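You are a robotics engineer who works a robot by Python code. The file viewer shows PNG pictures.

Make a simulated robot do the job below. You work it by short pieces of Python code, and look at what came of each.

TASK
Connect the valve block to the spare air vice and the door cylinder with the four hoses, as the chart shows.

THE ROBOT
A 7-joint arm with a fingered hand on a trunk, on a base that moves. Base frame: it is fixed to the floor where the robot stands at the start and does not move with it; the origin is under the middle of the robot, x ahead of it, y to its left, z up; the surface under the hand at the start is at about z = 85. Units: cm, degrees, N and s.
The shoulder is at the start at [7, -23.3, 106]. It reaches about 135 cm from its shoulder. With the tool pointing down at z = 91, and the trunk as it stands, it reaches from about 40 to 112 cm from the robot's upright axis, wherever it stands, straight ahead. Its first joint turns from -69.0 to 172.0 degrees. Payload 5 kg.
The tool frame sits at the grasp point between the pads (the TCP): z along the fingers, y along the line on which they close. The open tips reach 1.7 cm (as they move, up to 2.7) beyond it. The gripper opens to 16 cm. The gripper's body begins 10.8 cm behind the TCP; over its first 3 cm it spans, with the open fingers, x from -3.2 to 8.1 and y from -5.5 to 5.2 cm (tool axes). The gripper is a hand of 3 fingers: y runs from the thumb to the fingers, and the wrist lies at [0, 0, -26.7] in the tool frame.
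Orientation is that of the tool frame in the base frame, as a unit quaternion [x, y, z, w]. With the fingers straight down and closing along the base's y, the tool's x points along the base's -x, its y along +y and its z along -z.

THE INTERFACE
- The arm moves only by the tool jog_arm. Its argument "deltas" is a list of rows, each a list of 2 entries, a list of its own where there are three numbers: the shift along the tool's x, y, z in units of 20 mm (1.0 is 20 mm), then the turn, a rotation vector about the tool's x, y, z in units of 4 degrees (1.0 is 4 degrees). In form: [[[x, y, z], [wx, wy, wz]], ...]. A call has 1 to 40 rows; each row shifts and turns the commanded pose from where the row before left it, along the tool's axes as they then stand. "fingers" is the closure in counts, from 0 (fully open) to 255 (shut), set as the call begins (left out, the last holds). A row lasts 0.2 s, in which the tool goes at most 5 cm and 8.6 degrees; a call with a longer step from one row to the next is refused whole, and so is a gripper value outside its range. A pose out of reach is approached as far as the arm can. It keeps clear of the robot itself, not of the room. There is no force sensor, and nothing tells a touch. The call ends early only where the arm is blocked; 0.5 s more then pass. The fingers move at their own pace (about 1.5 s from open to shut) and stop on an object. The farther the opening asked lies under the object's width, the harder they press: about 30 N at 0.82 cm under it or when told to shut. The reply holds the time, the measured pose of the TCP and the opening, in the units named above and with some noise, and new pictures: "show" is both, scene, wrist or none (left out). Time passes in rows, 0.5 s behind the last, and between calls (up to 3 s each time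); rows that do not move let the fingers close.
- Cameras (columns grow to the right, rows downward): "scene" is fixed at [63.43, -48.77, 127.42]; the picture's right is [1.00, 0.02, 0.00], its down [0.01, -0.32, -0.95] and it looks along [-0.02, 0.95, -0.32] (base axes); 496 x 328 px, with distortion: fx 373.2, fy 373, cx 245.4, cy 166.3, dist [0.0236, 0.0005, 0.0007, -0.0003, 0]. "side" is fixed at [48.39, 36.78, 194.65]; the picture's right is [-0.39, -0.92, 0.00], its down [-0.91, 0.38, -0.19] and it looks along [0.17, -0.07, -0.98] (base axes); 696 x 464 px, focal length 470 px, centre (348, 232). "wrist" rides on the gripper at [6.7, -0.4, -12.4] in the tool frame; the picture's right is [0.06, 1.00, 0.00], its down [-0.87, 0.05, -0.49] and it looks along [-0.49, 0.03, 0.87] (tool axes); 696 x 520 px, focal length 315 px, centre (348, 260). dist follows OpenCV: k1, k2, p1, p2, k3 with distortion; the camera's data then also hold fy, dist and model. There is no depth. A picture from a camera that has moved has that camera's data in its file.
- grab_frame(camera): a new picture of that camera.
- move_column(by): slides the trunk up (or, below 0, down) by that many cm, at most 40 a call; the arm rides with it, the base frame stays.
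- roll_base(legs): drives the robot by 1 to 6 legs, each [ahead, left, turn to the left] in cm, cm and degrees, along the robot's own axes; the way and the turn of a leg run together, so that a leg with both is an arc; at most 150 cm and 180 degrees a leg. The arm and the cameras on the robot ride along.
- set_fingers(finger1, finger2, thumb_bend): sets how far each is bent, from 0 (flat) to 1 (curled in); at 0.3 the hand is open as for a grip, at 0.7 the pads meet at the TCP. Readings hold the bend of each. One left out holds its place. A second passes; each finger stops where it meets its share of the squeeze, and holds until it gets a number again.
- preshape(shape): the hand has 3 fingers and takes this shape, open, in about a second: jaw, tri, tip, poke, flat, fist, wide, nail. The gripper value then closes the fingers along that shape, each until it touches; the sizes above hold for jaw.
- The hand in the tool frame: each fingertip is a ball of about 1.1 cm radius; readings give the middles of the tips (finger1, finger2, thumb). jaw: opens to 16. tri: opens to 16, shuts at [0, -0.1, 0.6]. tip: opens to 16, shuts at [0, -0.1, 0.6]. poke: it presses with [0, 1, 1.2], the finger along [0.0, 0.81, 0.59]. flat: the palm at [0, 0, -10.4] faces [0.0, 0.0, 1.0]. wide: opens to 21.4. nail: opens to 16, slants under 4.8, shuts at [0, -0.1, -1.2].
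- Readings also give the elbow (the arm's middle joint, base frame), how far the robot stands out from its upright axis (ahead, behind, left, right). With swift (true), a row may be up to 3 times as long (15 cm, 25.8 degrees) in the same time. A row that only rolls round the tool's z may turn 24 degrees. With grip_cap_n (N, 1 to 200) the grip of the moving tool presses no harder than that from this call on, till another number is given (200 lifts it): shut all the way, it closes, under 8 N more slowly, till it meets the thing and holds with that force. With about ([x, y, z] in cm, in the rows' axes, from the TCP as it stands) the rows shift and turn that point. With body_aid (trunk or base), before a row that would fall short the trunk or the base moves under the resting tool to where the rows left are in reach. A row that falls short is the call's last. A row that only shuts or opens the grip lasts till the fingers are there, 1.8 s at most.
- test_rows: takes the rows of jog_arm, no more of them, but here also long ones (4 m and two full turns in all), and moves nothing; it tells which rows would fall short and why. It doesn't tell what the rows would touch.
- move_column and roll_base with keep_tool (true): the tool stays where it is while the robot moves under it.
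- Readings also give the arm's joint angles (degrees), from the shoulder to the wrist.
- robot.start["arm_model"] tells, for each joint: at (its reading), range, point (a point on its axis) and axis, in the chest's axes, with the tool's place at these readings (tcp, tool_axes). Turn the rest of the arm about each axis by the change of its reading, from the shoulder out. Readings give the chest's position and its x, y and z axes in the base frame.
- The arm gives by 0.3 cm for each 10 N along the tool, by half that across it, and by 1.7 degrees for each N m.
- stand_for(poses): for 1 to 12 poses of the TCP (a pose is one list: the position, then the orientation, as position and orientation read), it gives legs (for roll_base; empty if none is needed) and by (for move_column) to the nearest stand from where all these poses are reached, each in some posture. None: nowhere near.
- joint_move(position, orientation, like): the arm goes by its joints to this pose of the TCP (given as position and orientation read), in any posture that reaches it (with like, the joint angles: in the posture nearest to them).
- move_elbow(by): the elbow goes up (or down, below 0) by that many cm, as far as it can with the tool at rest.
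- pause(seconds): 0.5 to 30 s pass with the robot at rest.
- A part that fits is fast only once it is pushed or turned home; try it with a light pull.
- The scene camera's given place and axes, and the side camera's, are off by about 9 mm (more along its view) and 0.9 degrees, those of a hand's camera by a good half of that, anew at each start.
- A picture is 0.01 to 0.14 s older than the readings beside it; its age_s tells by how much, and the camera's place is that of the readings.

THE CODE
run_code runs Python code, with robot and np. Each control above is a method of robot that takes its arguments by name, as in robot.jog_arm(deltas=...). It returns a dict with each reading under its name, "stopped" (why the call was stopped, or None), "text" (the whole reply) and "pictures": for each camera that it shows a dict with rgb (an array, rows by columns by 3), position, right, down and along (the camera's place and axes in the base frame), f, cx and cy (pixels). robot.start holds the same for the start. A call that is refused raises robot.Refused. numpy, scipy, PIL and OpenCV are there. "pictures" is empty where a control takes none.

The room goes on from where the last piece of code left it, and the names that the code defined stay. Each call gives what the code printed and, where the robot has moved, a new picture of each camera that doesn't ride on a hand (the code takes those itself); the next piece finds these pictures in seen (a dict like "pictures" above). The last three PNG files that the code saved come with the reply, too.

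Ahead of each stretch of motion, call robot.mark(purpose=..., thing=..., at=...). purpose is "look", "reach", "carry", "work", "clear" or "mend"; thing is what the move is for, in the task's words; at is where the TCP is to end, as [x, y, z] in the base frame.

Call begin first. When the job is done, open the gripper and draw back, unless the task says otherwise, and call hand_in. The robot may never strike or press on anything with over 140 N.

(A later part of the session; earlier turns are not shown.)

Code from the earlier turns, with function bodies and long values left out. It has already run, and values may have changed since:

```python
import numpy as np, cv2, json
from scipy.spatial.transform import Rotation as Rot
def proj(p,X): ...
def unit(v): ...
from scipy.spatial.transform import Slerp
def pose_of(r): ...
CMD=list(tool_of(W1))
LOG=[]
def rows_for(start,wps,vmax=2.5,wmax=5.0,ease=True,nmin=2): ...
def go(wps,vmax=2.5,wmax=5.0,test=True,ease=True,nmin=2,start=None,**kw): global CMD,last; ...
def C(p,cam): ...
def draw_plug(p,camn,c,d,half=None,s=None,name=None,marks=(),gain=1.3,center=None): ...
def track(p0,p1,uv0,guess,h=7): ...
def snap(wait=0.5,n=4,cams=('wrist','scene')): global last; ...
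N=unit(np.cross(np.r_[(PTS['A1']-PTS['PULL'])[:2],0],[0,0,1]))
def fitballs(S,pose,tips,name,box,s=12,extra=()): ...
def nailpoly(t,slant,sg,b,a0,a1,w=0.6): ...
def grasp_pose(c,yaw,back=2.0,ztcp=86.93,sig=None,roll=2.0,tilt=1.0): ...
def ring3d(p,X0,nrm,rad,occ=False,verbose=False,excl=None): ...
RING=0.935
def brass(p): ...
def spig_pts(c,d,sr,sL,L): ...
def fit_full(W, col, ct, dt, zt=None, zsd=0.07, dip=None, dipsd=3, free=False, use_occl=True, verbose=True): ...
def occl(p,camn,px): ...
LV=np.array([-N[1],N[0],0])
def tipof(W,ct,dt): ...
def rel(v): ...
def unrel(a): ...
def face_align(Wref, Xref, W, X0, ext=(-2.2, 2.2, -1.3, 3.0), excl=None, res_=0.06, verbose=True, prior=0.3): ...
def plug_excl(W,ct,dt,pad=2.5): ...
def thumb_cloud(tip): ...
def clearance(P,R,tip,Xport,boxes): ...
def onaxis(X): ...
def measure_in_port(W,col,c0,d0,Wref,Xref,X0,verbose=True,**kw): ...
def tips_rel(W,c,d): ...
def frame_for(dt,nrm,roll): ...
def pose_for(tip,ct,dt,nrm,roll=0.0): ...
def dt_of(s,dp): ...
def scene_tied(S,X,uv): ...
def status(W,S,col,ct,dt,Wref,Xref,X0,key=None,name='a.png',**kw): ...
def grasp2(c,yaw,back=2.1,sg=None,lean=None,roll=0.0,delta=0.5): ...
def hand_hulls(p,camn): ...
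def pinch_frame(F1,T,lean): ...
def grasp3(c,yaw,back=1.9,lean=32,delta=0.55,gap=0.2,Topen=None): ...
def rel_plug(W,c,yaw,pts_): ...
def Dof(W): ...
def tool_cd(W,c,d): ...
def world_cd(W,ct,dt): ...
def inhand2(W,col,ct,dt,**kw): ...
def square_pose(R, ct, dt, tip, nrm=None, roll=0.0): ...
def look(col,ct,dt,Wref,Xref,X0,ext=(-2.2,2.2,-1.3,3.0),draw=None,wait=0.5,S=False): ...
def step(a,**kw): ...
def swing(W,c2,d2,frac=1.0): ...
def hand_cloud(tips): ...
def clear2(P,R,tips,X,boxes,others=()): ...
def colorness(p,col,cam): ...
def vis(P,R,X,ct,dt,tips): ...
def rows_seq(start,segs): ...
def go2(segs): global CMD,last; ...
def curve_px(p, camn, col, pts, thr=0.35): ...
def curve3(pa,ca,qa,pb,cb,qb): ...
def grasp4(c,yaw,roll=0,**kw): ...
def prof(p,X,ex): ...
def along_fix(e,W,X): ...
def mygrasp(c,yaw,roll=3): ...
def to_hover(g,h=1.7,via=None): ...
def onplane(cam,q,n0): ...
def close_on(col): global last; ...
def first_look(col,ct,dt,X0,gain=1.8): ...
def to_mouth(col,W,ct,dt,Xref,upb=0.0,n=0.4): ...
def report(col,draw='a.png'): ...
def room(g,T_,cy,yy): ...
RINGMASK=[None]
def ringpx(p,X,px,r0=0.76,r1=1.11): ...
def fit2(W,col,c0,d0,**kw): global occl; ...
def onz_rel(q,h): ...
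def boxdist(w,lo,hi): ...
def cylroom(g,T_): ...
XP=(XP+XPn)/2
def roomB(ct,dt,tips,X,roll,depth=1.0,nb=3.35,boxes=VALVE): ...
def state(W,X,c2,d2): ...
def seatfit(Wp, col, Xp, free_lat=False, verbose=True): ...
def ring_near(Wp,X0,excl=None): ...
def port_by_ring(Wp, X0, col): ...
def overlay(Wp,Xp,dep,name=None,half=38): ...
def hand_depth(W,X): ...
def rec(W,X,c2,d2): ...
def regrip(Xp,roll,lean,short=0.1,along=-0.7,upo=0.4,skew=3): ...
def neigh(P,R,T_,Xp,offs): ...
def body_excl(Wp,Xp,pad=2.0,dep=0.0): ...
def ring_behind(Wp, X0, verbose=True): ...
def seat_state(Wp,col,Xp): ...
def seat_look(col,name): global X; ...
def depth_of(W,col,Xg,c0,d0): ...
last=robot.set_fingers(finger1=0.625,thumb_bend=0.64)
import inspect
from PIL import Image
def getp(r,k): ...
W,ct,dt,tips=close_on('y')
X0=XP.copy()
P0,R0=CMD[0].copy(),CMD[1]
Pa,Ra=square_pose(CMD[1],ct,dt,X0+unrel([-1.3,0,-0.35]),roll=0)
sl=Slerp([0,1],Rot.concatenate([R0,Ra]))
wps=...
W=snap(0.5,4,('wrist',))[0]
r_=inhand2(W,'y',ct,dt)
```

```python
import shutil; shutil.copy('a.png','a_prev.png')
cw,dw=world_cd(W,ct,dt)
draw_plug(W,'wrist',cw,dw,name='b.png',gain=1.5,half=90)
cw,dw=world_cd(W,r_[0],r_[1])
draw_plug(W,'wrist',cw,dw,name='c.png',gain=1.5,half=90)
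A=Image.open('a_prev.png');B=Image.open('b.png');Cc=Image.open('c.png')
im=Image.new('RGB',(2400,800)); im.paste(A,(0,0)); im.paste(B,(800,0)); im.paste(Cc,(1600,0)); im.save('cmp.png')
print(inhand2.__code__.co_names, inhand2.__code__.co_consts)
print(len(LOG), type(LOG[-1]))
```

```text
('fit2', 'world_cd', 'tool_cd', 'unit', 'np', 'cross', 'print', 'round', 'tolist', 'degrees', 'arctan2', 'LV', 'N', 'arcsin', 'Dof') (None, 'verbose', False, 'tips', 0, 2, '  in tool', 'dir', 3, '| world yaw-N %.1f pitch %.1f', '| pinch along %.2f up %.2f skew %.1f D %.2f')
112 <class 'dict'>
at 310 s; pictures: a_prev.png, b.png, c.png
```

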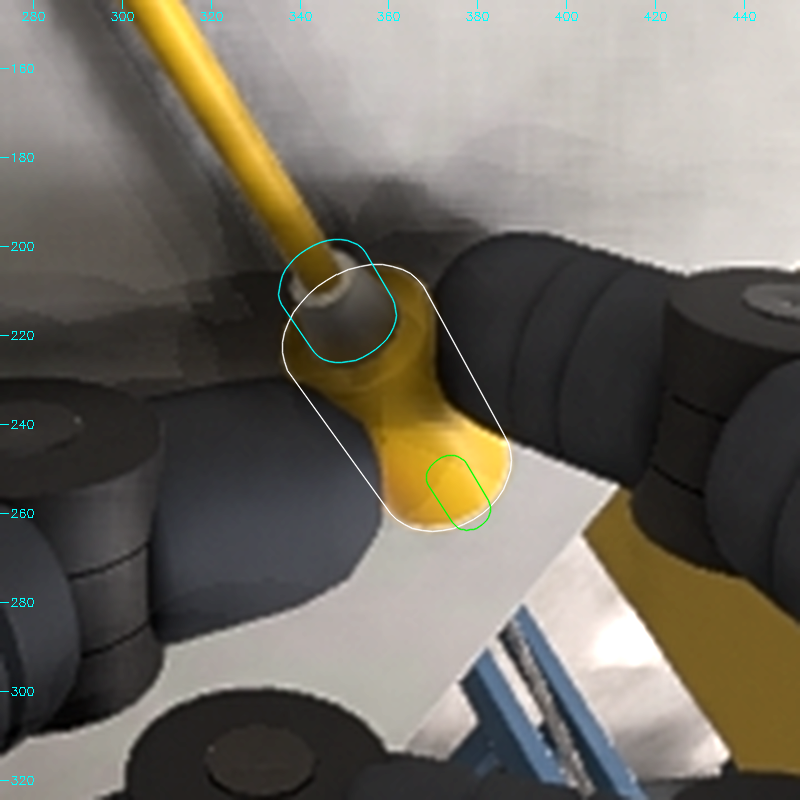

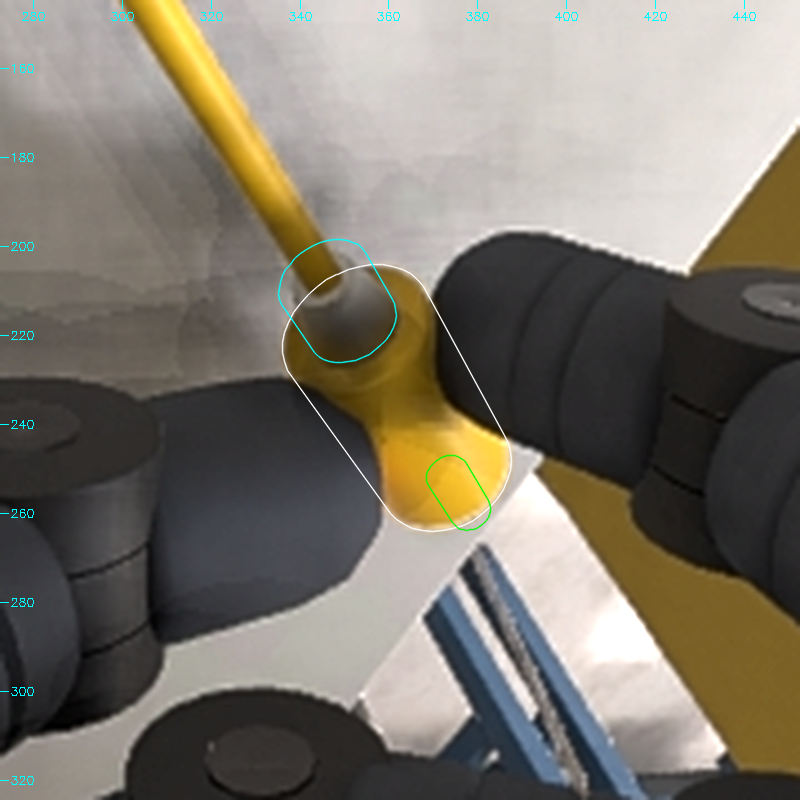

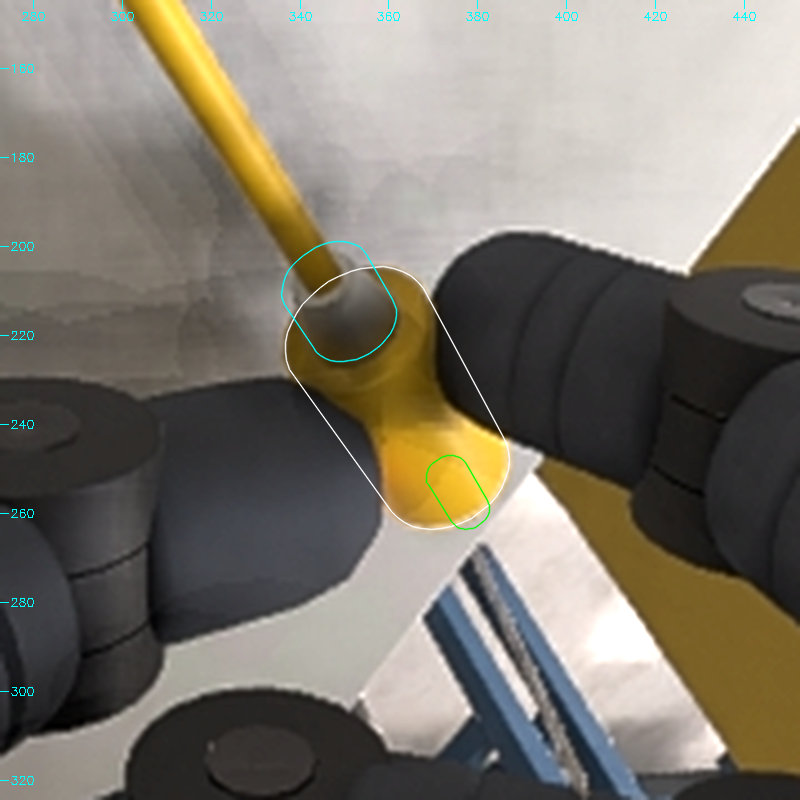

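```python
prev=None
for L in LOG:
    try:
        T=np.array(L['fingertips']); D=np.linalg.norm(T[0]-T[2])
        key=(tuple(np.round(L['bend'],2)),round(D,1))
        if key!=prev and D<3.5: print(round(L['clock'],1),L['bend'],'D %.2f'%D,T[0],T[2],np.round(L['position'],1))
        prev=key
    except Exception as e: pass
```

```text
27.7 [0.67, 0.65, 0.71] D 3.02 [1.52 1.57 0.62] [ 0.   -1.03  0.43] [84.5  8.2 91.5]
88.0 [0.66, 1.0, 0.75] D 2.88 [1.46 1.92 0.56] [ 0.03 -0.53  0.08] [86.5  8.5 90.9]
99.2 [0.66, 1.0, 0.75] D 2.84 [1.46 1.92 0.56] [ 0.03 -0.5   0.18] [88.1  9.  90.9]
114.0 [0.66, 1.0, 0.75] D 2.83 [1.47 1.78 0.58] [-0.07 -0.54  0.08] [76.6 32.5 90.3]
116.8 [0.67, 1.0, 0.76] D 2.83 [1.47 1.78 0.58] [-0.07 -0.54  0.08] [78.  33.1 91.2]
118.4 [0.67, 1.0, 0.75] D 2.84 [1.53 1.72 0.62] [ 0.01 -0.62  0.07] [78.5 33.2 91.1]
120.0 [0.67, 1.0, 0.75] D 2.68 [1.48 1.59 0.46] [ 0.01 -0.62  0.07] [78.8 33.5 91. ]
121.2 [0.67, 1.0, 0.76] D 2.79 [1.5  1.68 0.58] [ 0.01 -0.62  0.07] [78.9 33.6 91.2]
136.2 [0.66, 1.0, 0.74] D 2.88 [1.46 1.82 0.51] [-0.01 -0.6   0.  ] [67.6 36.1 87.1]
147.7 [0.68, 1.0, 0.68] D 2.95 [1.49 1.52 0.38] [ 0.06 -0.96 -0.34] [67.  56.4 90.4]
155.5 [0.69, 1.0, 0.68] D 2.98 [1.55 1.5  0.36] [ 0.05 -1.02 -0.19] [67.9 63.7 90.8]
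156.6 [0.68, 1.0, 0.68] D 2.98 [1.55 1.5  0.36] [ 0.05 -1.02 -0.19] [68.  63.6 90.9]
171.9 [0.66, 1.0, 0.75] D 2.91 [1.47 1.91 0.58] [ 0.04 -0.59  0.16] [68.  56.7 90.8]
174.9 [0.66, 1.0, 0.75] D 2.81 [1.42 1.81 0.64] [ 0.04 -0.59  0.16] [68.8 57.4 91. ]
176.8 [0.67, 1.0, 0.75] D 2.81 [1.42 1.81 0.64] [ 0.04 -0.59  0.16] [69.3 57.5 91.1]
199.8 [0.7, 1.0, 0.68] D 2.99 [1.53 1.45 0.33] [ 0.08 -1.13 -0.07] [72.1 46.3 90.7]
207.8 [0.7, 1.0, 0.68] D 2.81 [1.49 1.33 0.38] [ 0.02 -1.02 -0.09] [74.2 47.1 91.2]
208.9 [0.69, 1.0, 0.68] D 2.85 [1.46 1.38 0.35] [-0.03 -0.99 -0.18] [74.  47.  91.2]
226.2 [0.68, 1.0, 0.68] D 3.11 [1.51 1.62 0.53] [-0.05 -0.96 -0.23] [72.8 42.8 90.6]
228.8 [0.65, 1.0, 0.76] D 2.92 [1.49 2.06 0.62] [-0.02 -0.4   0.16] [74.  42.6 90.7]
232.6 [0.66, 0.99, 0.76] D 2.85 [1.5  1.98 0.51] [-0.02 -0.4   0.16] [75.2 43.1 90.7]
234.1 [0.65, 0.99, 0.77] D 2.76 [1.46 2.03 0.52] [-0.01 -0.26  0.05] [75.1 43.1 90.7]
253.5 [0.65, 1.0, 0.75] D 3.06 [1.46 2.01 0.75] [-0.01 -0.59  0.08] [77.8 29.3 90.3]
256.4 [0.65, 1.0, 0.75] D 3.03 [1.54 1.94 0.71] [-0.01 -0.59  0.08] [79.3 29.8 90.6]
258.5 [0.66, 1.0, 0.74] D 2.95 [1.53 1.88 0.58] [-0.01 -0.59  0.08] [79.9 30.  90.7]
260.8 [0.67, 1.0, 0.74] D 3.03 [1.53 1.88 0.58] [ 0.03 -0.71  0.09] [80.3 30.2 90.8]
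262.2 [0.66, 1.0, 0.75] D 2.96 [1.47 1.9  0.75] [ 0.04 -0.61  0.12] [80.1 30.  90.7]
266.9 [0.66, 1.0, 0.75] D 2.87 [1.52 1.8  0.58] [ 0.04 -0.61  0.12] [79.3 29.8 90.6]
268.5 [0.67, 1.0, 0.75] D 2.87 [1.52 1.8  0.58] [ 0.04 -0.61  0.12] [79.6 29.8 90.8]
269.8 [0.67, 1.0, 0.75] D 2.82 [1.52 1.73 0.63] [ 0.04 -0.61  0.12] [79.7 30.  90.7]
271.2 [0.67, 1.0, 0.74] D 2.94 [1.52 1.73 0.63] [ 0.   -0.72  0.05] [80.1 30.1 90.8]
273.5 [0.68, 1.0, 0.74] D 2.74 [1.5  1.52 0.52] [ 0.   -0.72  0.05] [80.3 30.2 90.9]
274.9 [0.67, 1.0, 0.75] D 2.81 [1.47 1.68 0.64] [ 0.01 -0.65  0.06] [80.  30.1 90.8]
278.5 [0.68, 1.0, 0.74] D 2.65 [1.48 1.49 0.45] [-0.01 -0.69  0.21] [80.3 30.2 90.8]
279.7 [0.68, 1.0, 0.74] D 2.76 [1.54 1.59 0.42] [-0.01 -0.69  0.21] [80.3 30.  90.8]
289.8 [0.66, 1.0, 0.74] D 2.98 [1.55 2.   0.51] [ 0.03 -0.53  0.07] [78.5 34.4 91.1]
291.3 [0.65, 1.0, 0.75] D 3.06 [1.46 2.14 0.53] [ 0.03 -0.53  0.07] [78.5 34.1 91.2]
292.9 [0.66, 1.0, 0.73] D 3.02 [1.51 1.88 0.52] [-0.03 -0.66 -0.03] [78.7 34.3 91.2]
294.2 [0.67, 1.0, 0.73] D 3.03 [1.49 1.93 0.39] [-0.03 -0.66 -0.03] [78.7 34.4 91.3]
295.8 [0.69, 1.0, 0.69] D 2.95 [1.52 1.39 0.4 ] [-0.06 -1.06 -0.03] [78.6 34.6 91.3]
309.9 [0.65, 1.0, 0.75] D 3.12 [1.5  2.05 0.69] [-0.09 -0.54 -0.02] [41.1 30.8 88.1]
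at 310 s; pictures: none, as the robot has not moved
```

```python
ct=(np.array(ct)*0.6+r_[0]*0.4); dt=unit(np.array(dt)+r_[1])
Pa,Ra=square_pose(CMD[1],ct,dt,X0+unrel([-1.3,0,-0.35]),roll=0)
sl=Slerp([0,1],Rot.concatenate([R0,Ra]))
wps=[(np.array([45.5,31.5,91.5]),sl(0.14)),(np.array([54,30.5,94.0]),sl(0.42)),(np.array([65,26,94.5]),sl(0.72)),(Pa+unrel([-6,0.6,2.4]),sl(0.95)),(Pa+unrel([-2,0,0.4]),Ra),(Pa,Ra)]
rows=rows_for(wps,CMD,1.8,5.5) if False else None
go(wps,vmax=1.8,wmax=5.5)
W,Xs,c2,d2=first_look('y',ct,dt,X0,gain=1.5)
```

```text
t 317.2 pos [81.38, 20.29, 90.56] w 1.51 bend [0.65, 1.0, 0.75] tips [[1.5, 2.05, 0.69], [-1.51, -2.49, -5.24], [-0.09, -0.54, -0.02]] q [98.3, 55.8, -117.7, 111.9, -42.7, -15.4, 73.8] stopped None
   err [-0.12  0.05  0.06] [0.04 0.25 0.44]
  in tool [0.57 0.89 1.  ] dir [-0.787, 0.414, 0.457] | world yaw-N 0.1 pitch -1.0 | pinch along -0.46 up 0.48 skew 2.6 D 3.12
  ring uv [385.15 278.07] r 0.941 n 81 mad 0.002 X [84.74 22.78 89.94]
X-X0 [-0.1   0.   -0.15] port-tip [ 1.33 -0.17  0.38] axis-tip dist 1.632
at 318 s; pictures: scene, side, w.png, a.png, s.png
```

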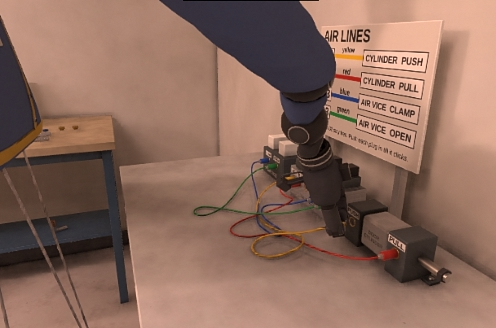

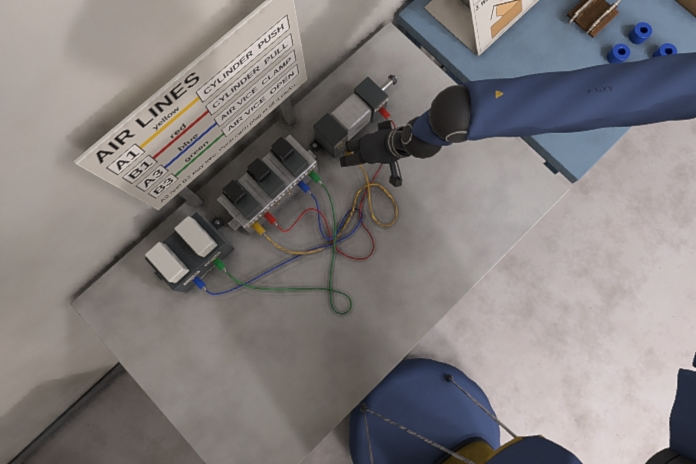

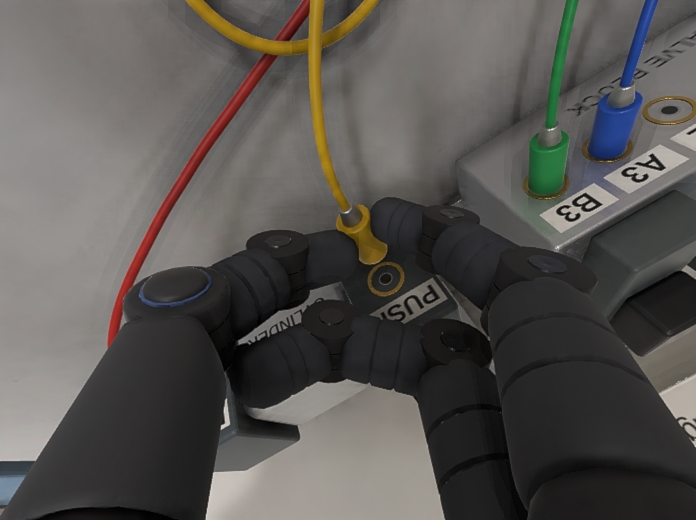

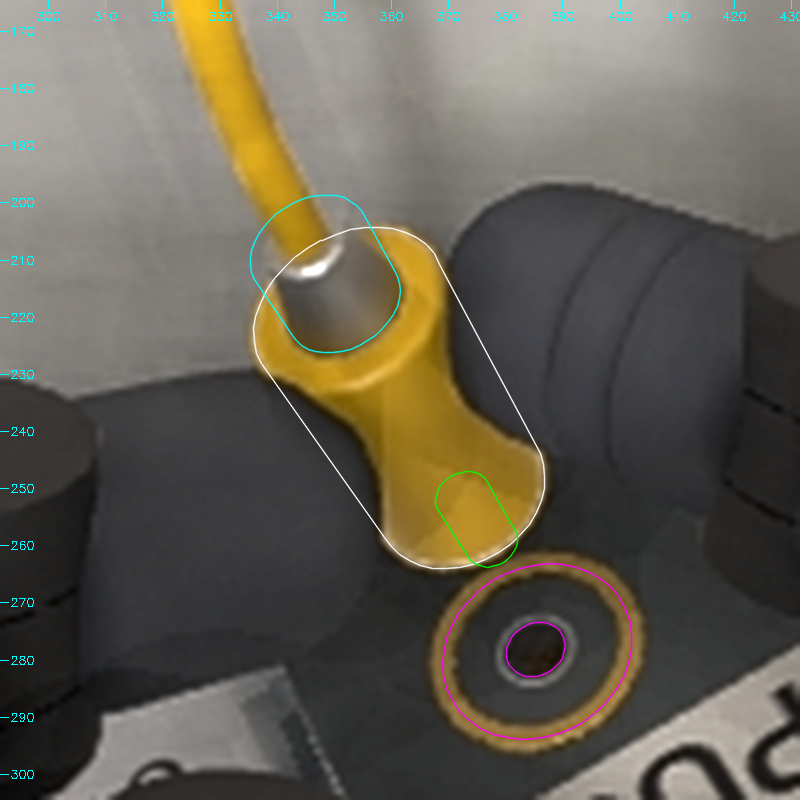

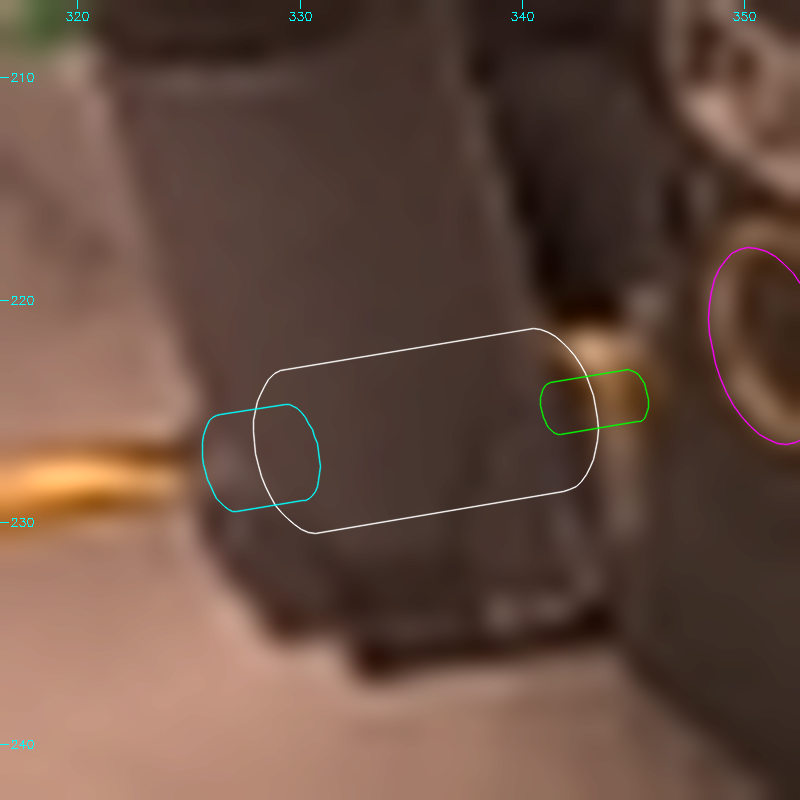

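```python
Wref,Xref=W,Xs; ct,dt=c2,d2; RINGMASK[0]=Xs; EXT=(-2.0,2.0,-1.3,3.0)
W,X,c2,d2,lag0=to_mouth('y',W,ct,dt,Xref,upb=-0.06,n=0.42)
print(state(W,X,c2,d2))
```

```text
t 318.5 pos [82.22, 20.5, 90.93] w 1.51 bend [0.65, 1.0, 0.75] tips [[1.5, 2.05, 0.69], [-1.51, -2.49, -5.24], [-0.09, -0.54, -0.02]] q [98.2, 55.5, -117.4, 111.2, -42.5, -15.6, 73.6] stopped None
   err [-0.18  0.1   0.03] [-0.31  0.37  0.27]
  in tool [0.58 0.88 0.98] dir [-0.788, 0.413, 0.457] | world yaw-N -0.2 pitch -0.2 | pinch along -0.44 up 0.47 skew 2.6 D 3.12
  tips [1.5, 2.05, 0.69] [-0.09, -0.54, -0.02] slip along -0.02 | port-tip old grasp [ 0.49  0.08 -0.08] now [ 0.5   0.08 -0.09]
  ring uv [380.85 262.2 ] r 0.932 n 48 mad 0.002 X [84.77 22.81 90.11]
ring [ 0.54  0.08 -0.11]
lag [ 0.13 -0.13 -0.03]
(array([0.37, 0.08, 0.  ]), np.float64(-0.22779203836172898), np.float64(-0.22541229242533062), np.float64(-0.01753192280007862))
at 319 s; pictures: scene, side, a.png
```

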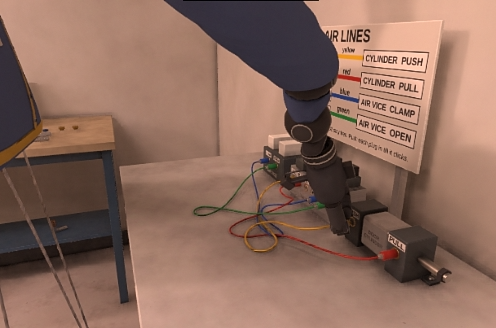

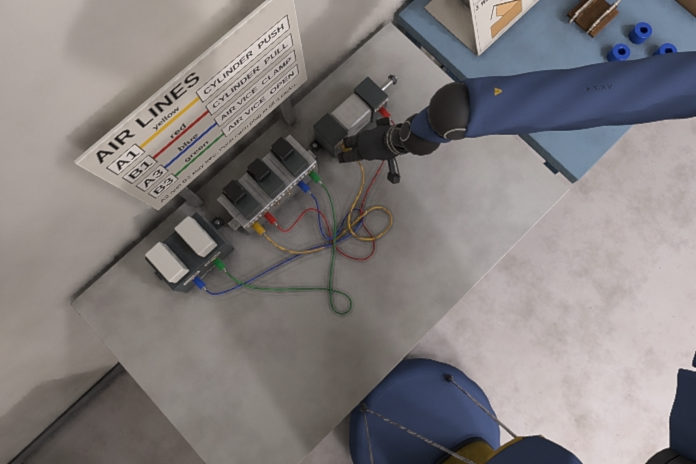

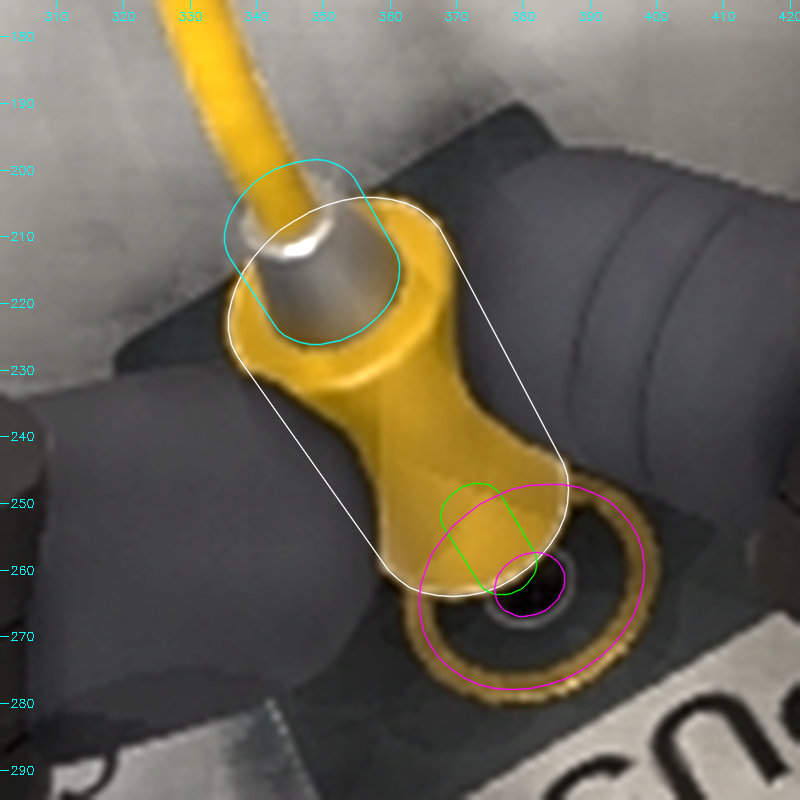

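```python
robot.mark(purpose='work',thing='push yellow plug into CYLINDER PUSH',at=[float(v) for v in CMD[0]+N*1.8])
Pc,Rc=CMD[0].copy(),CMD[1]
go([(Pc+unrel([0.2,0.075,-0.02]),Rc),(Pc+unrel([0.76,0.075,-0.02]),Rc)],vmax=0.2,ease=False)
W,X,c2,d2=report('y')
print(state(W,X,c2,d2))
```

```text
t 320.2 pos [82.78, 20.71, 90.92] w 1.54 bend [0.65, 1.0, 0.75] tips [[1.5, 2.05, 0.69], [-1.51, -2.49, -5.24], [-0.09, -0.54, -0.02]] q [98.0, 55.0, -117.1, 110.4, -42.5, -15.3, 73.5] stopped None
   err [-0.3  -0.03  0.04] [-0.31  0.37  0.27]
  in tool [0.58 0.88 0.98] dir [-0.791, 0.439, 0.426] | world yaw-N 0.7 pitch 1.9 | pinch along -0.43 up 0.49 skew 3.3 D 3.12
  tips [1.5, 2.05, 0.69] [-0.09, -0.54, -0.02] slip along -0.01 | port-tip old grasp [-0.02  0.02 -0.08] now [-0.01  0.   -0.17]
on axis [-0.25  0.    0.  ] lag [ 0.14  0.06 -0.04]
(array([-0.25,  0.  ,  0.  ]), np.float64(0.723199999419797), np.float64(1.9237822492531604), np.float64(-0.012489896904185074))
at 321 s; pictures: scene, side, a.png
```

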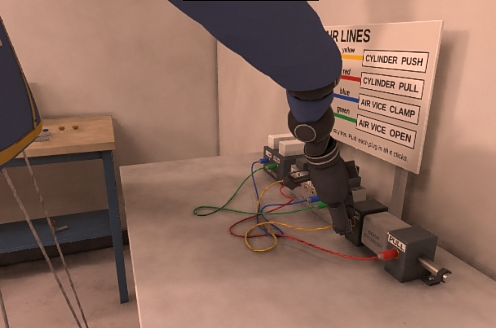

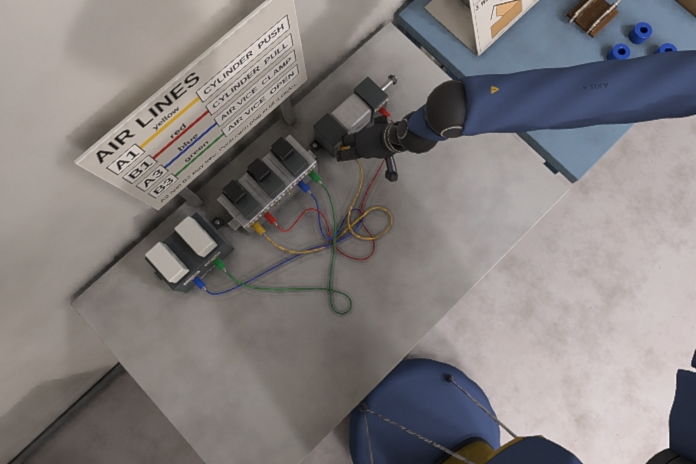

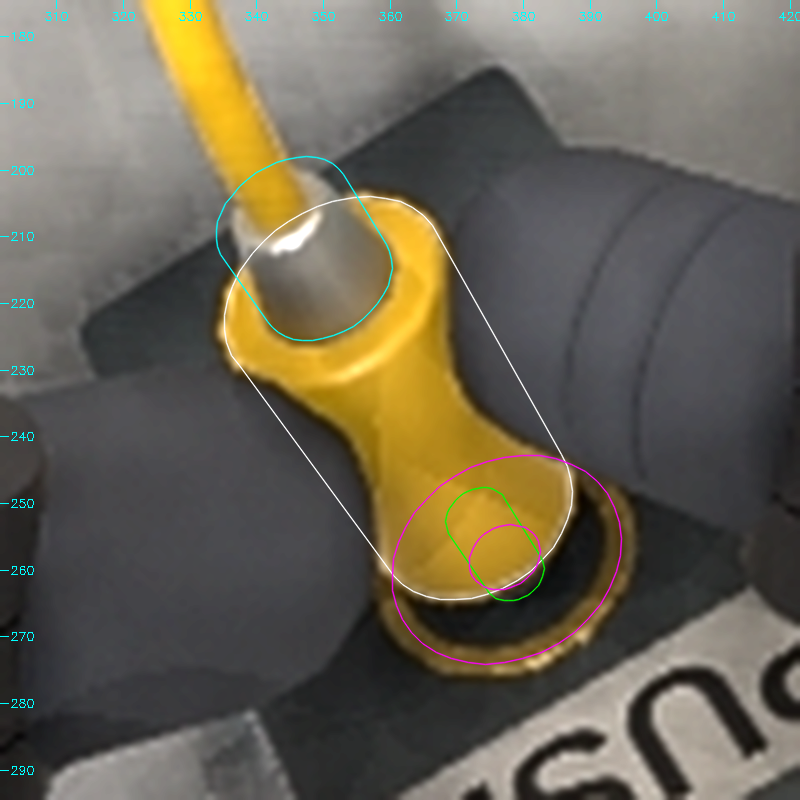

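```python
e,yw,pt,slip=state(W,X,c2,d2)
Pc,Rc=CMD[0].copy(),CMD[1]
dl,du=2.5*np.radians(yw),2.5*np.radians(pt)
go([(Pc+unrel([0.2,dl,du]),Rc),(Pc+unrel([1.0,dl,du]),Rc)],vmax=0.16,ease=False)
W,X,c2,d2=report('y')
print(state(W,X,c2,d2))
print(depth_of(W,'y',X,X-N*1.4,N))
```

```text
t 322.3 pos [83.66, 21.14, 90.87] w 1.46 bend [0.66, 1.0, 0.74] tips [[1.45, 1.87, 0.57], [-1.51, -2.49, -5.24], [-0.03, -0.57, -0.02]] q [97.8, 54.3, -116.7, 109.0, -42.7, -14.3, 73.1] stopped None
   err [-0.35  0.02 -0.1 ] [-0.45  0.69  0.55]
  in tool [0.77 0.79 0.37] dir [-0.805, 0.493, 0.329] | world yaw-N 1.9 pitch 8.1 | pinch along -0.05 up 0.05 skew 4.0 D 2.91
  tips [1.45, 1.87, 0.57] [-0.03, -0.57, -0.02] slip along -0.48 | port-tip old grasp [-0.89 -0.03 -0.1 ] now [-0.38 -0.03 -0.88]
on axis [-1.56 -0.02  0.  ] lag [ 0.18 -0.    0.11]
(array([-1.56, -0.02,  0.  ]), np.float64(1.9242718753455794), np.float64(8.077794735080793), np.float64(-0.4817209717590775))
Traceback (most recent call last):
  File "code193", line 7, in <module>
    print(depth_of(W,'y',X,X-N*1.4,N))
          ~~~~~~~~^^^^^^^^^^^^^^^^^^^
  File "code178", line 2, in depth_of
    Xr=ring_behind(W,Xg,verbose=False)
  File "code171", line 16, in ring_behind
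    sol=least_squares(lambda x:np.r_[(np.linalg.norm(P-x[:2],axis=1)-x[2])/0.02,(x[2]-RING)/0.01],[0,0,rr],loss='cauchy');x=sol.x;X=X+x[0]*LV+[0,0,x[1]];rr=x[2]
  File "code171", line 16, in <lambda>
    sol=least_squares(lambda x:np.r_[(np.linalg.norm(P-x[:2],axis=1)-x[2])/0.02,(x[2]-RING)/0.01],[0,0,rr],loss='cauchy');x=sol.x;X=X+x[0]*LV+[0,0,x[1]];rr=x[2]
                                                     ~^~~~~~
ValueError: operands could not be broadcast together with shapes (0,) (2,)
at 323 s; pictures: scene, side, a.png
```

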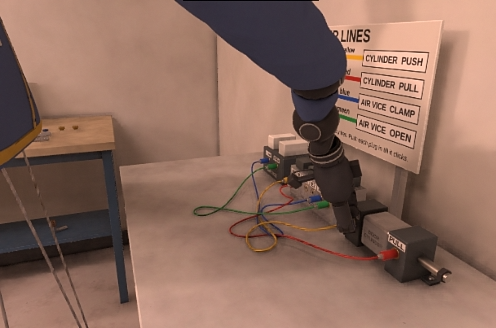

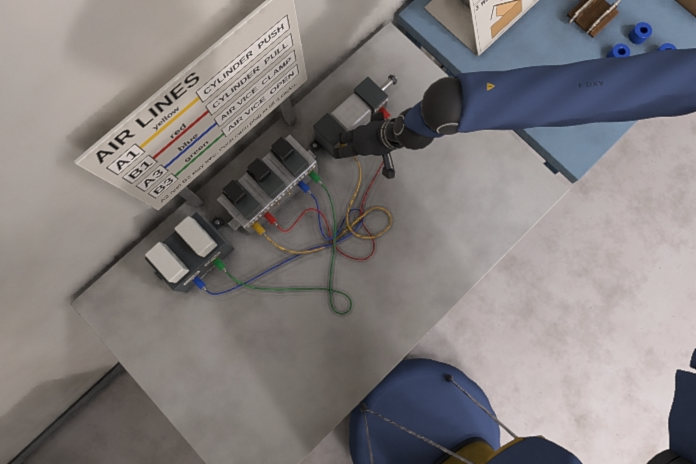

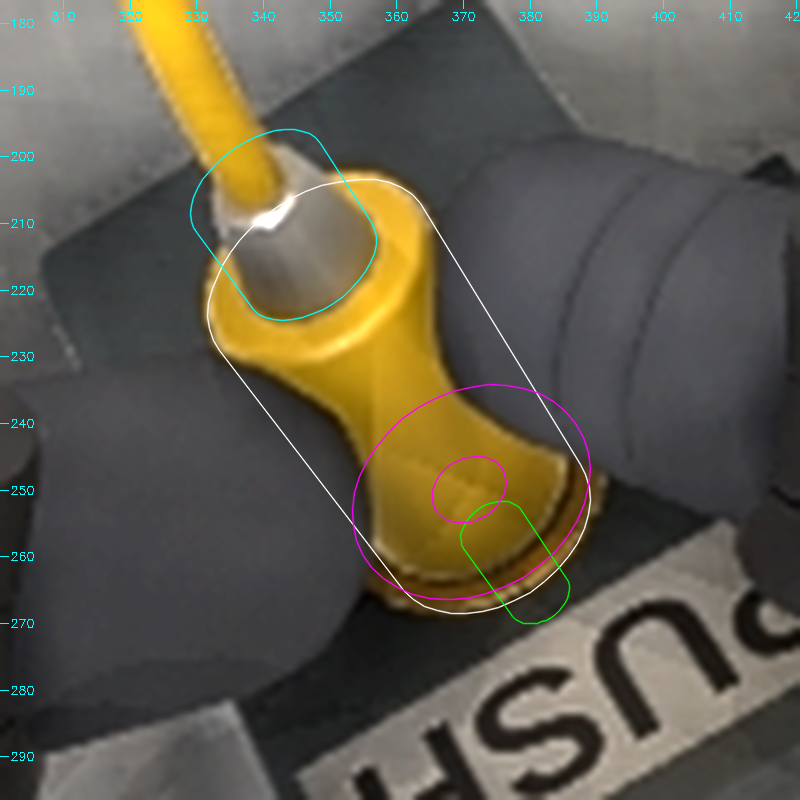

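```python
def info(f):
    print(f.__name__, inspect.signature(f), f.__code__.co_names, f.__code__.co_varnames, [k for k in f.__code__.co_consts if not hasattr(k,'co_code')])
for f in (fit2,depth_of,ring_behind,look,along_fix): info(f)
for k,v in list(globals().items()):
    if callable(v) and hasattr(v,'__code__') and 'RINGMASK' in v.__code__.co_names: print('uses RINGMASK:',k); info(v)
print(X,Xref)
crop_=W['rgb'][185:290,315:420]
Image.fromarray(np.clip(crop_*1.4,0,255).astype(np.uint8)).resize((1050,1050),Image.BICUBIC).save('a.png')
```

```text
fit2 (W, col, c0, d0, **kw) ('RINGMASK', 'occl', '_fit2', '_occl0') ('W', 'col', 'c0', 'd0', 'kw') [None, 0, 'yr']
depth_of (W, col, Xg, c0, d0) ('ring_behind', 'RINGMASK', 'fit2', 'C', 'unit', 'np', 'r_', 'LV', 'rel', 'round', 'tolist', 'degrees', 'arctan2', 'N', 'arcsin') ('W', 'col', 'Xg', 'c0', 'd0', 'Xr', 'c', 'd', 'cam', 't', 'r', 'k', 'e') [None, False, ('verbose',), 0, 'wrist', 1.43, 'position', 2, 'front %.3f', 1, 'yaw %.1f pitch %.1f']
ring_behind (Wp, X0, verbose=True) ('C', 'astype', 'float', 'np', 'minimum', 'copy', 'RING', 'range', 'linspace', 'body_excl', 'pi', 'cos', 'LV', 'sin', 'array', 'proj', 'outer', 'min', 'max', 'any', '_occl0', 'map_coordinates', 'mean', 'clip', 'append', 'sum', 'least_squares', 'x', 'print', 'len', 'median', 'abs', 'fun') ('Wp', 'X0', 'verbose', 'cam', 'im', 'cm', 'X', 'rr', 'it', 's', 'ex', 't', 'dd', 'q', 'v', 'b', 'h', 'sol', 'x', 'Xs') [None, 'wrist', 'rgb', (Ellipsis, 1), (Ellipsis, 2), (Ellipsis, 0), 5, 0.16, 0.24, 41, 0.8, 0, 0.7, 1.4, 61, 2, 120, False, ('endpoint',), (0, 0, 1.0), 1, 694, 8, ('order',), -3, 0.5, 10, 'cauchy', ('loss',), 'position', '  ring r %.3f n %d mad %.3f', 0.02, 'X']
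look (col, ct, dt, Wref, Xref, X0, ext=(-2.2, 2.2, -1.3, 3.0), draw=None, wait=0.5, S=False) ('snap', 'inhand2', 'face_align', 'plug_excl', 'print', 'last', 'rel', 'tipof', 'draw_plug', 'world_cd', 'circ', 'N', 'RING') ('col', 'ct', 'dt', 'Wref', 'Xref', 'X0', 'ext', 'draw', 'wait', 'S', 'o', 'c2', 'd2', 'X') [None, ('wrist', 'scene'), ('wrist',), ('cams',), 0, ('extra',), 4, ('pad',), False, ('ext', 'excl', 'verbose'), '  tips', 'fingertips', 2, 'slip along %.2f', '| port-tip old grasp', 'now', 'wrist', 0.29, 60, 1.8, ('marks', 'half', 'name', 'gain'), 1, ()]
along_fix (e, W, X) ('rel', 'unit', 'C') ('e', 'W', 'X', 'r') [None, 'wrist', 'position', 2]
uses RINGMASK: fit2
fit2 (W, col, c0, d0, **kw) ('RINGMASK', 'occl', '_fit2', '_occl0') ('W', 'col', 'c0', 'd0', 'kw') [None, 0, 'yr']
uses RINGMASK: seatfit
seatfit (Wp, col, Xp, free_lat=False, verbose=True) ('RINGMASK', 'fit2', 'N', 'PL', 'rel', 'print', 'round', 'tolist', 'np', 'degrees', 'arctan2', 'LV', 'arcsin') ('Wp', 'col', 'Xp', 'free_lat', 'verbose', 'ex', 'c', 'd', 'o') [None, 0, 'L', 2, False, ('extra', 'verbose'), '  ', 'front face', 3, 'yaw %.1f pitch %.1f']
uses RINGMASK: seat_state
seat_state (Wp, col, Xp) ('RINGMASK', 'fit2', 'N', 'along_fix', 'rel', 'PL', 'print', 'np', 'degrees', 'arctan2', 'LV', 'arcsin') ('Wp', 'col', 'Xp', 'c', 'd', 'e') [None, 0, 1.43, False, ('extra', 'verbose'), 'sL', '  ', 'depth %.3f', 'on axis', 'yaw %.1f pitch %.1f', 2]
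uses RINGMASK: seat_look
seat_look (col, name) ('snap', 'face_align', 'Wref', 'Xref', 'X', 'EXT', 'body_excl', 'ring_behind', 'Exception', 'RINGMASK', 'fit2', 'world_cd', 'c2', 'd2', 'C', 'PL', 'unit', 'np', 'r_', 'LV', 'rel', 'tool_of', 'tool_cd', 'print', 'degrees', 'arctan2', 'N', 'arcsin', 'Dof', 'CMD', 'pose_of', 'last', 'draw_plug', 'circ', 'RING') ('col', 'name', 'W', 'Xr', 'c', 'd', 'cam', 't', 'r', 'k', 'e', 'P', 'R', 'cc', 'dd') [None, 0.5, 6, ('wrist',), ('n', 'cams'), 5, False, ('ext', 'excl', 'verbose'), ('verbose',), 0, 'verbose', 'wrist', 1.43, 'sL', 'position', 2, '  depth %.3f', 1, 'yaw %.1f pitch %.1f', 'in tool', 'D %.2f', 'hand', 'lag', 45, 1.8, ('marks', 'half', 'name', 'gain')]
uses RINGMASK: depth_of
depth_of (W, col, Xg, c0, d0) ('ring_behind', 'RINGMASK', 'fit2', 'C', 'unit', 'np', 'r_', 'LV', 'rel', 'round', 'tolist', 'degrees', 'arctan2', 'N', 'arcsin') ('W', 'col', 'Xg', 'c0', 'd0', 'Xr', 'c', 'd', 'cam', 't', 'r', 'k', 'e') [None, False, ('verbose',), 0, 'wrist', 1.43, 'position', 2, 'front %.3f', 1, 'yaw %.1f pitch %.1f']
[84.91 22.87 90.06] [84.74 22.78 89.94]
at 323 s; pictures: a.png
```

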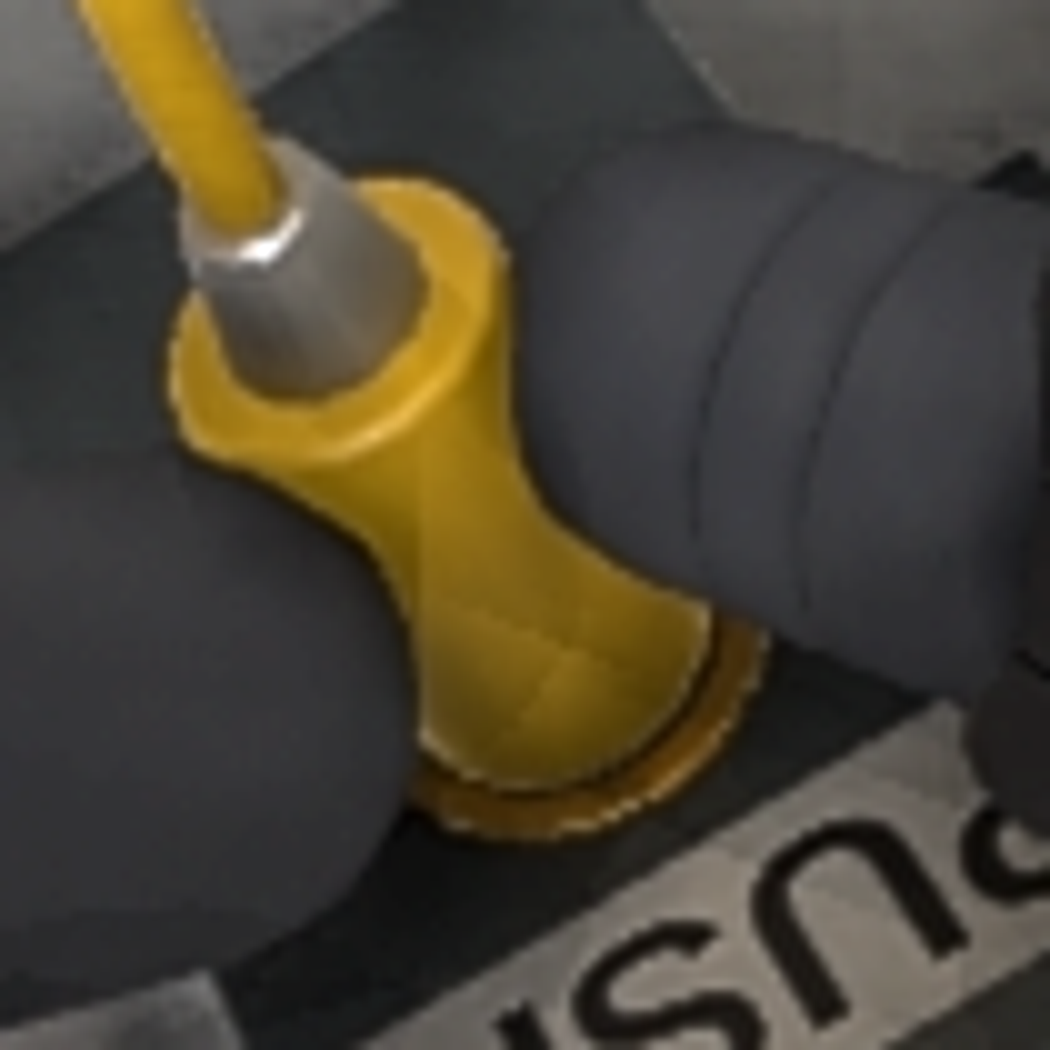

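```python
from scipy.ndimage import map_coordinates
from scipy.optimize import least_squares
import matplotlib
def polar(Wp,Xc,rs,ths):
    cam=C(Wp,'wrist'); im=Wp['rgb'].astype(float)
    P=Xc[None,None,:]+rs[None,:,None]*(np.cos(ths)[:,None,None]*LV+np.sin(ths)[:,None,None]*np.array([0,0,1.0]))
    q=proj(cam,P.reshape(-1,3))
    out=np.stack([map_coordinates(im[...,k],[q[:,1],q[:,0]],order=3) for k in range(3)],-1)
    return out.reshape(len(ths),len(rs),3)
rs=np.linspace(0.4,1.4,201); ths=np.radians(np.arange(20,161,2.0))
A=polar(W,X,rs,ths); B=polar(Wref,Xref,rs,ths)
im=np.concatenate([A,B],0)
Image.fromarray(np.clip(im*1.8,0,255).astype(np.uint8)).resize((1005,1136),Image.BICUBIC).save('a.png')
np.set_printoptions(linewidth=200)
for t in (60,75,90,105,120):
    i=int((t-20)/2)
    print(t,np.round(A[i,50:160:4,0]).astype(int))
print(rs[50:160:4])
for t in (60,90,120):
    i=int((t-20)/2)
    print(t,np.round(B[i,50:160:4,0]).astype(int))
print(RING, rel(unit(X-C(W,'wrist')['position'])))
```

```text
Traceback (most recent call last):
  File "code195", line 3, in <module>
    import matplotlib
ModuleNotFoundError: No module named 'matplotlib'
at 323 s; pictures: none, as the robot has not moved
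```

```python
def polar(Wp,Xc,rs,ths):
    cam=C(Wp,'wrist'); im=Wp['rgb'].astype(float)
    P=Xc[None,None,:]+rs[None,:,None]*(np.cos(ths)[:,None,None]*LV+np.sin(ths)[:,None,None]*np.array([0,0,1.0]))
    q=proj(cam,P.reshape(-1,3))
    out=np.stack([map_coordinates(im[...,k],[q[:,1],q[:,0]],order=3) for k in range(3)],-1)
    return out.reshape(len(ths),len(rs),3)
rs=np.linspace(0.4,1.4,201); ths=np.radians(np.arange(20,161,2.0))
A=polar(W,X,rs,ths); B=polar(Wref,Xref,rs,ths)
im=np.concatenate([A,B],0)
Image.fromarray(np.clip(im*1.8,0,255).astype(np.uint8)).resize((1005,1136),Image.BICUBIC).save('a.png')
np.set_printoptions(linewidth=200)
for t in (60,75,90,105,120):
    i=int((t-20)/2)
    print(t,np.round(A[i,50:170:4,0]).astype(int))
print(rs[50:170:4])
for t in (60,90,120):
    i=int((t-20)/2)
    print(t,np.round(B[i,50:170:4,0]).astype(int))
print(RING, rel(unit(X-C(W,'wrist')['position'])))
```

```text
60 [56 60 62 58 48 35 28 29 35 42 48 50 51 51 52 57 67 76 75 63 46 32 23 18 17 17 18 19 19 18]
75 [59 60 60 54 43 32 28 32 41 51 58 61 62 63 67 73 80 84 80 69 52 38 28 25 25 25 25 25 26 26]
90 [59 58 56 51 44 36 30 30 36 43 49 51 51 50 52 60 70 76 72 58 42 30 25 25 25 25 25 24 25 27]
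105 [57 56 55 53 49 43 37 32 32 36 41 46 50 54 59 66 73 76 72 60 45 33 25 21 21 21 22 23 24 24]
120 [55 54 52 53 53 51 45 38 35 39 46 52 54 54 53 53 53 55 55 52 43 32 24 20 18 18 18 18 18 18]
[0.65 0.67 0.69 0.71 0.73 0.75 0.77 0.79 0.81 0.83 0.85 0.87 0.89 0.91 0.93 0.95 0.97 0.99 1.01 1.03 1.05 1.07 1.09 1.11 1.13 1.15 1.17 1.19 1.21 1.23]
60 [ 41  41  42  42  41  42  45  54  69  85  96 102 103 102 102 103 108 111 107  92  73  55  45  43  43  44  44  43  43  43]
90 [ 43  43  43  44  44  44  47  55  69  86 100 107 107 105 103 103 104 105 101  89  71  54  44  41  41  42  43  42  42  41]
120 [ 42  42  42  42  42  42  46  56  68  80  89  94  96  96  95  97 104 111 110 101  86  69  54  43  35  32  32  32  33  33]
0.935 [ 0.8  -0.01 -0.6 ]
at 323 s; pictures: a.png
```

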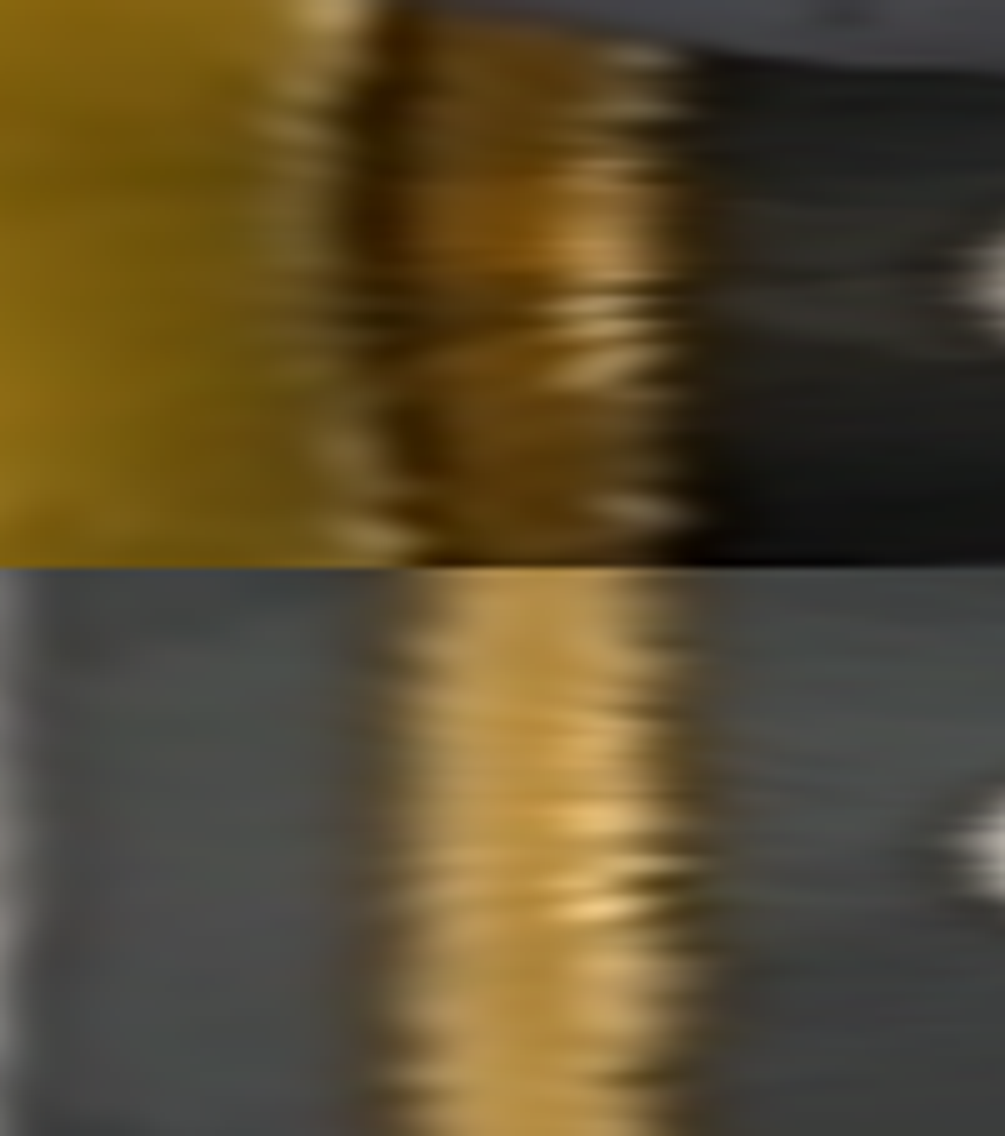

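```python
import cv2
def noring(Wp,Xc,r0=0.785,r1=1.2):
    cam=C(Wp,'wrist'); th=np.radians(np.linspace(5,150,80))
    ring=lambda r:proj(cam,Xc+r*(np.cos(th)[:,None]*LV+np.sin(th)[:,None]*np.array([0,0,1.0])))
    poly=np.r_[ring(r0),ring(r1)[::-1]]
    m=np.zeros((Wp['rgb'].shape[0]*8,Wp['rgb'].shape[1]*8),np.uint8)
    cv2.fillPoly(m,[np.round((poly+0.5)*8-0.5).astype(np.int32)],255)
    m=cv2.resize(m,(Wp['rgb'].shape[1],Wp['rgb'].shape[0]),interpolation=cv2.INTER_AREA)/255.
    W2=dict(Wp); W2['rgb']=(Wp['rgb']*(1-m[...,None])+np.array([26,24,20])*m[...,None]).astype(Wp['rgb'].dtype)
    return W2
def meas(Wp,Xc,name='a.png'):
    W2=noring(Wp,Xc); RINGMASK[0]=None
    cc,dd=inhand2(W2,'y',ct,dt)
    print('state',state(W2,Xc,cc,dd),'raw',rel(Xc-tipof(W2,cc,dd)))
    draw_plug(W2,'wrist',*world_cd(W2,cc,dd),name=name,gain=1.6,half=55)
    A=polar(Wp,Xc,rs,np.radians(np.arange(70,111,2.0)))[...,0].mean(0)
    i0,i1=np.searchsorted(rs,[0.55,0.86]); j=i0+np.argmin(np.gradient(A)[i0:i1])
    i2,i3=np.searchsorted(rs,[0.98,1.2]); k=i2+np.argmin(np.gradient(A)[i2:i3])
    print('plug edge r %.3f ring outer %.3f  diff %.3f'%(rs[j],rs[k],rs[k]-rs[j]))
    return cc,dd
c2,d2=meas(W,X)
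print(lag0, rel(CMD[0]-pose_of(last)[0]))
```

```text
in tool [0.67 0.73 0.88] dir [-0.788, 0.451, 0.418] | world yaw-N 1.3 pitch 2.4 | pinch along -0.32 up 0.50 skew 3.6 D 2.91
state (array([-0.98,  0.01,  0.  ]), np.float64(1.3318426808260686), np.float64(2.3863234514444556), np.float64(-0.19514013088794735)) raw [-0.69  0.01 -0.22]
plug edge r 0.735 ring outer 1.040  diff 0.305
[ 0.13 -0.13 -0.03] [ 0.31 -0.14  0.09]
at 323 s; pictures: a.png
```

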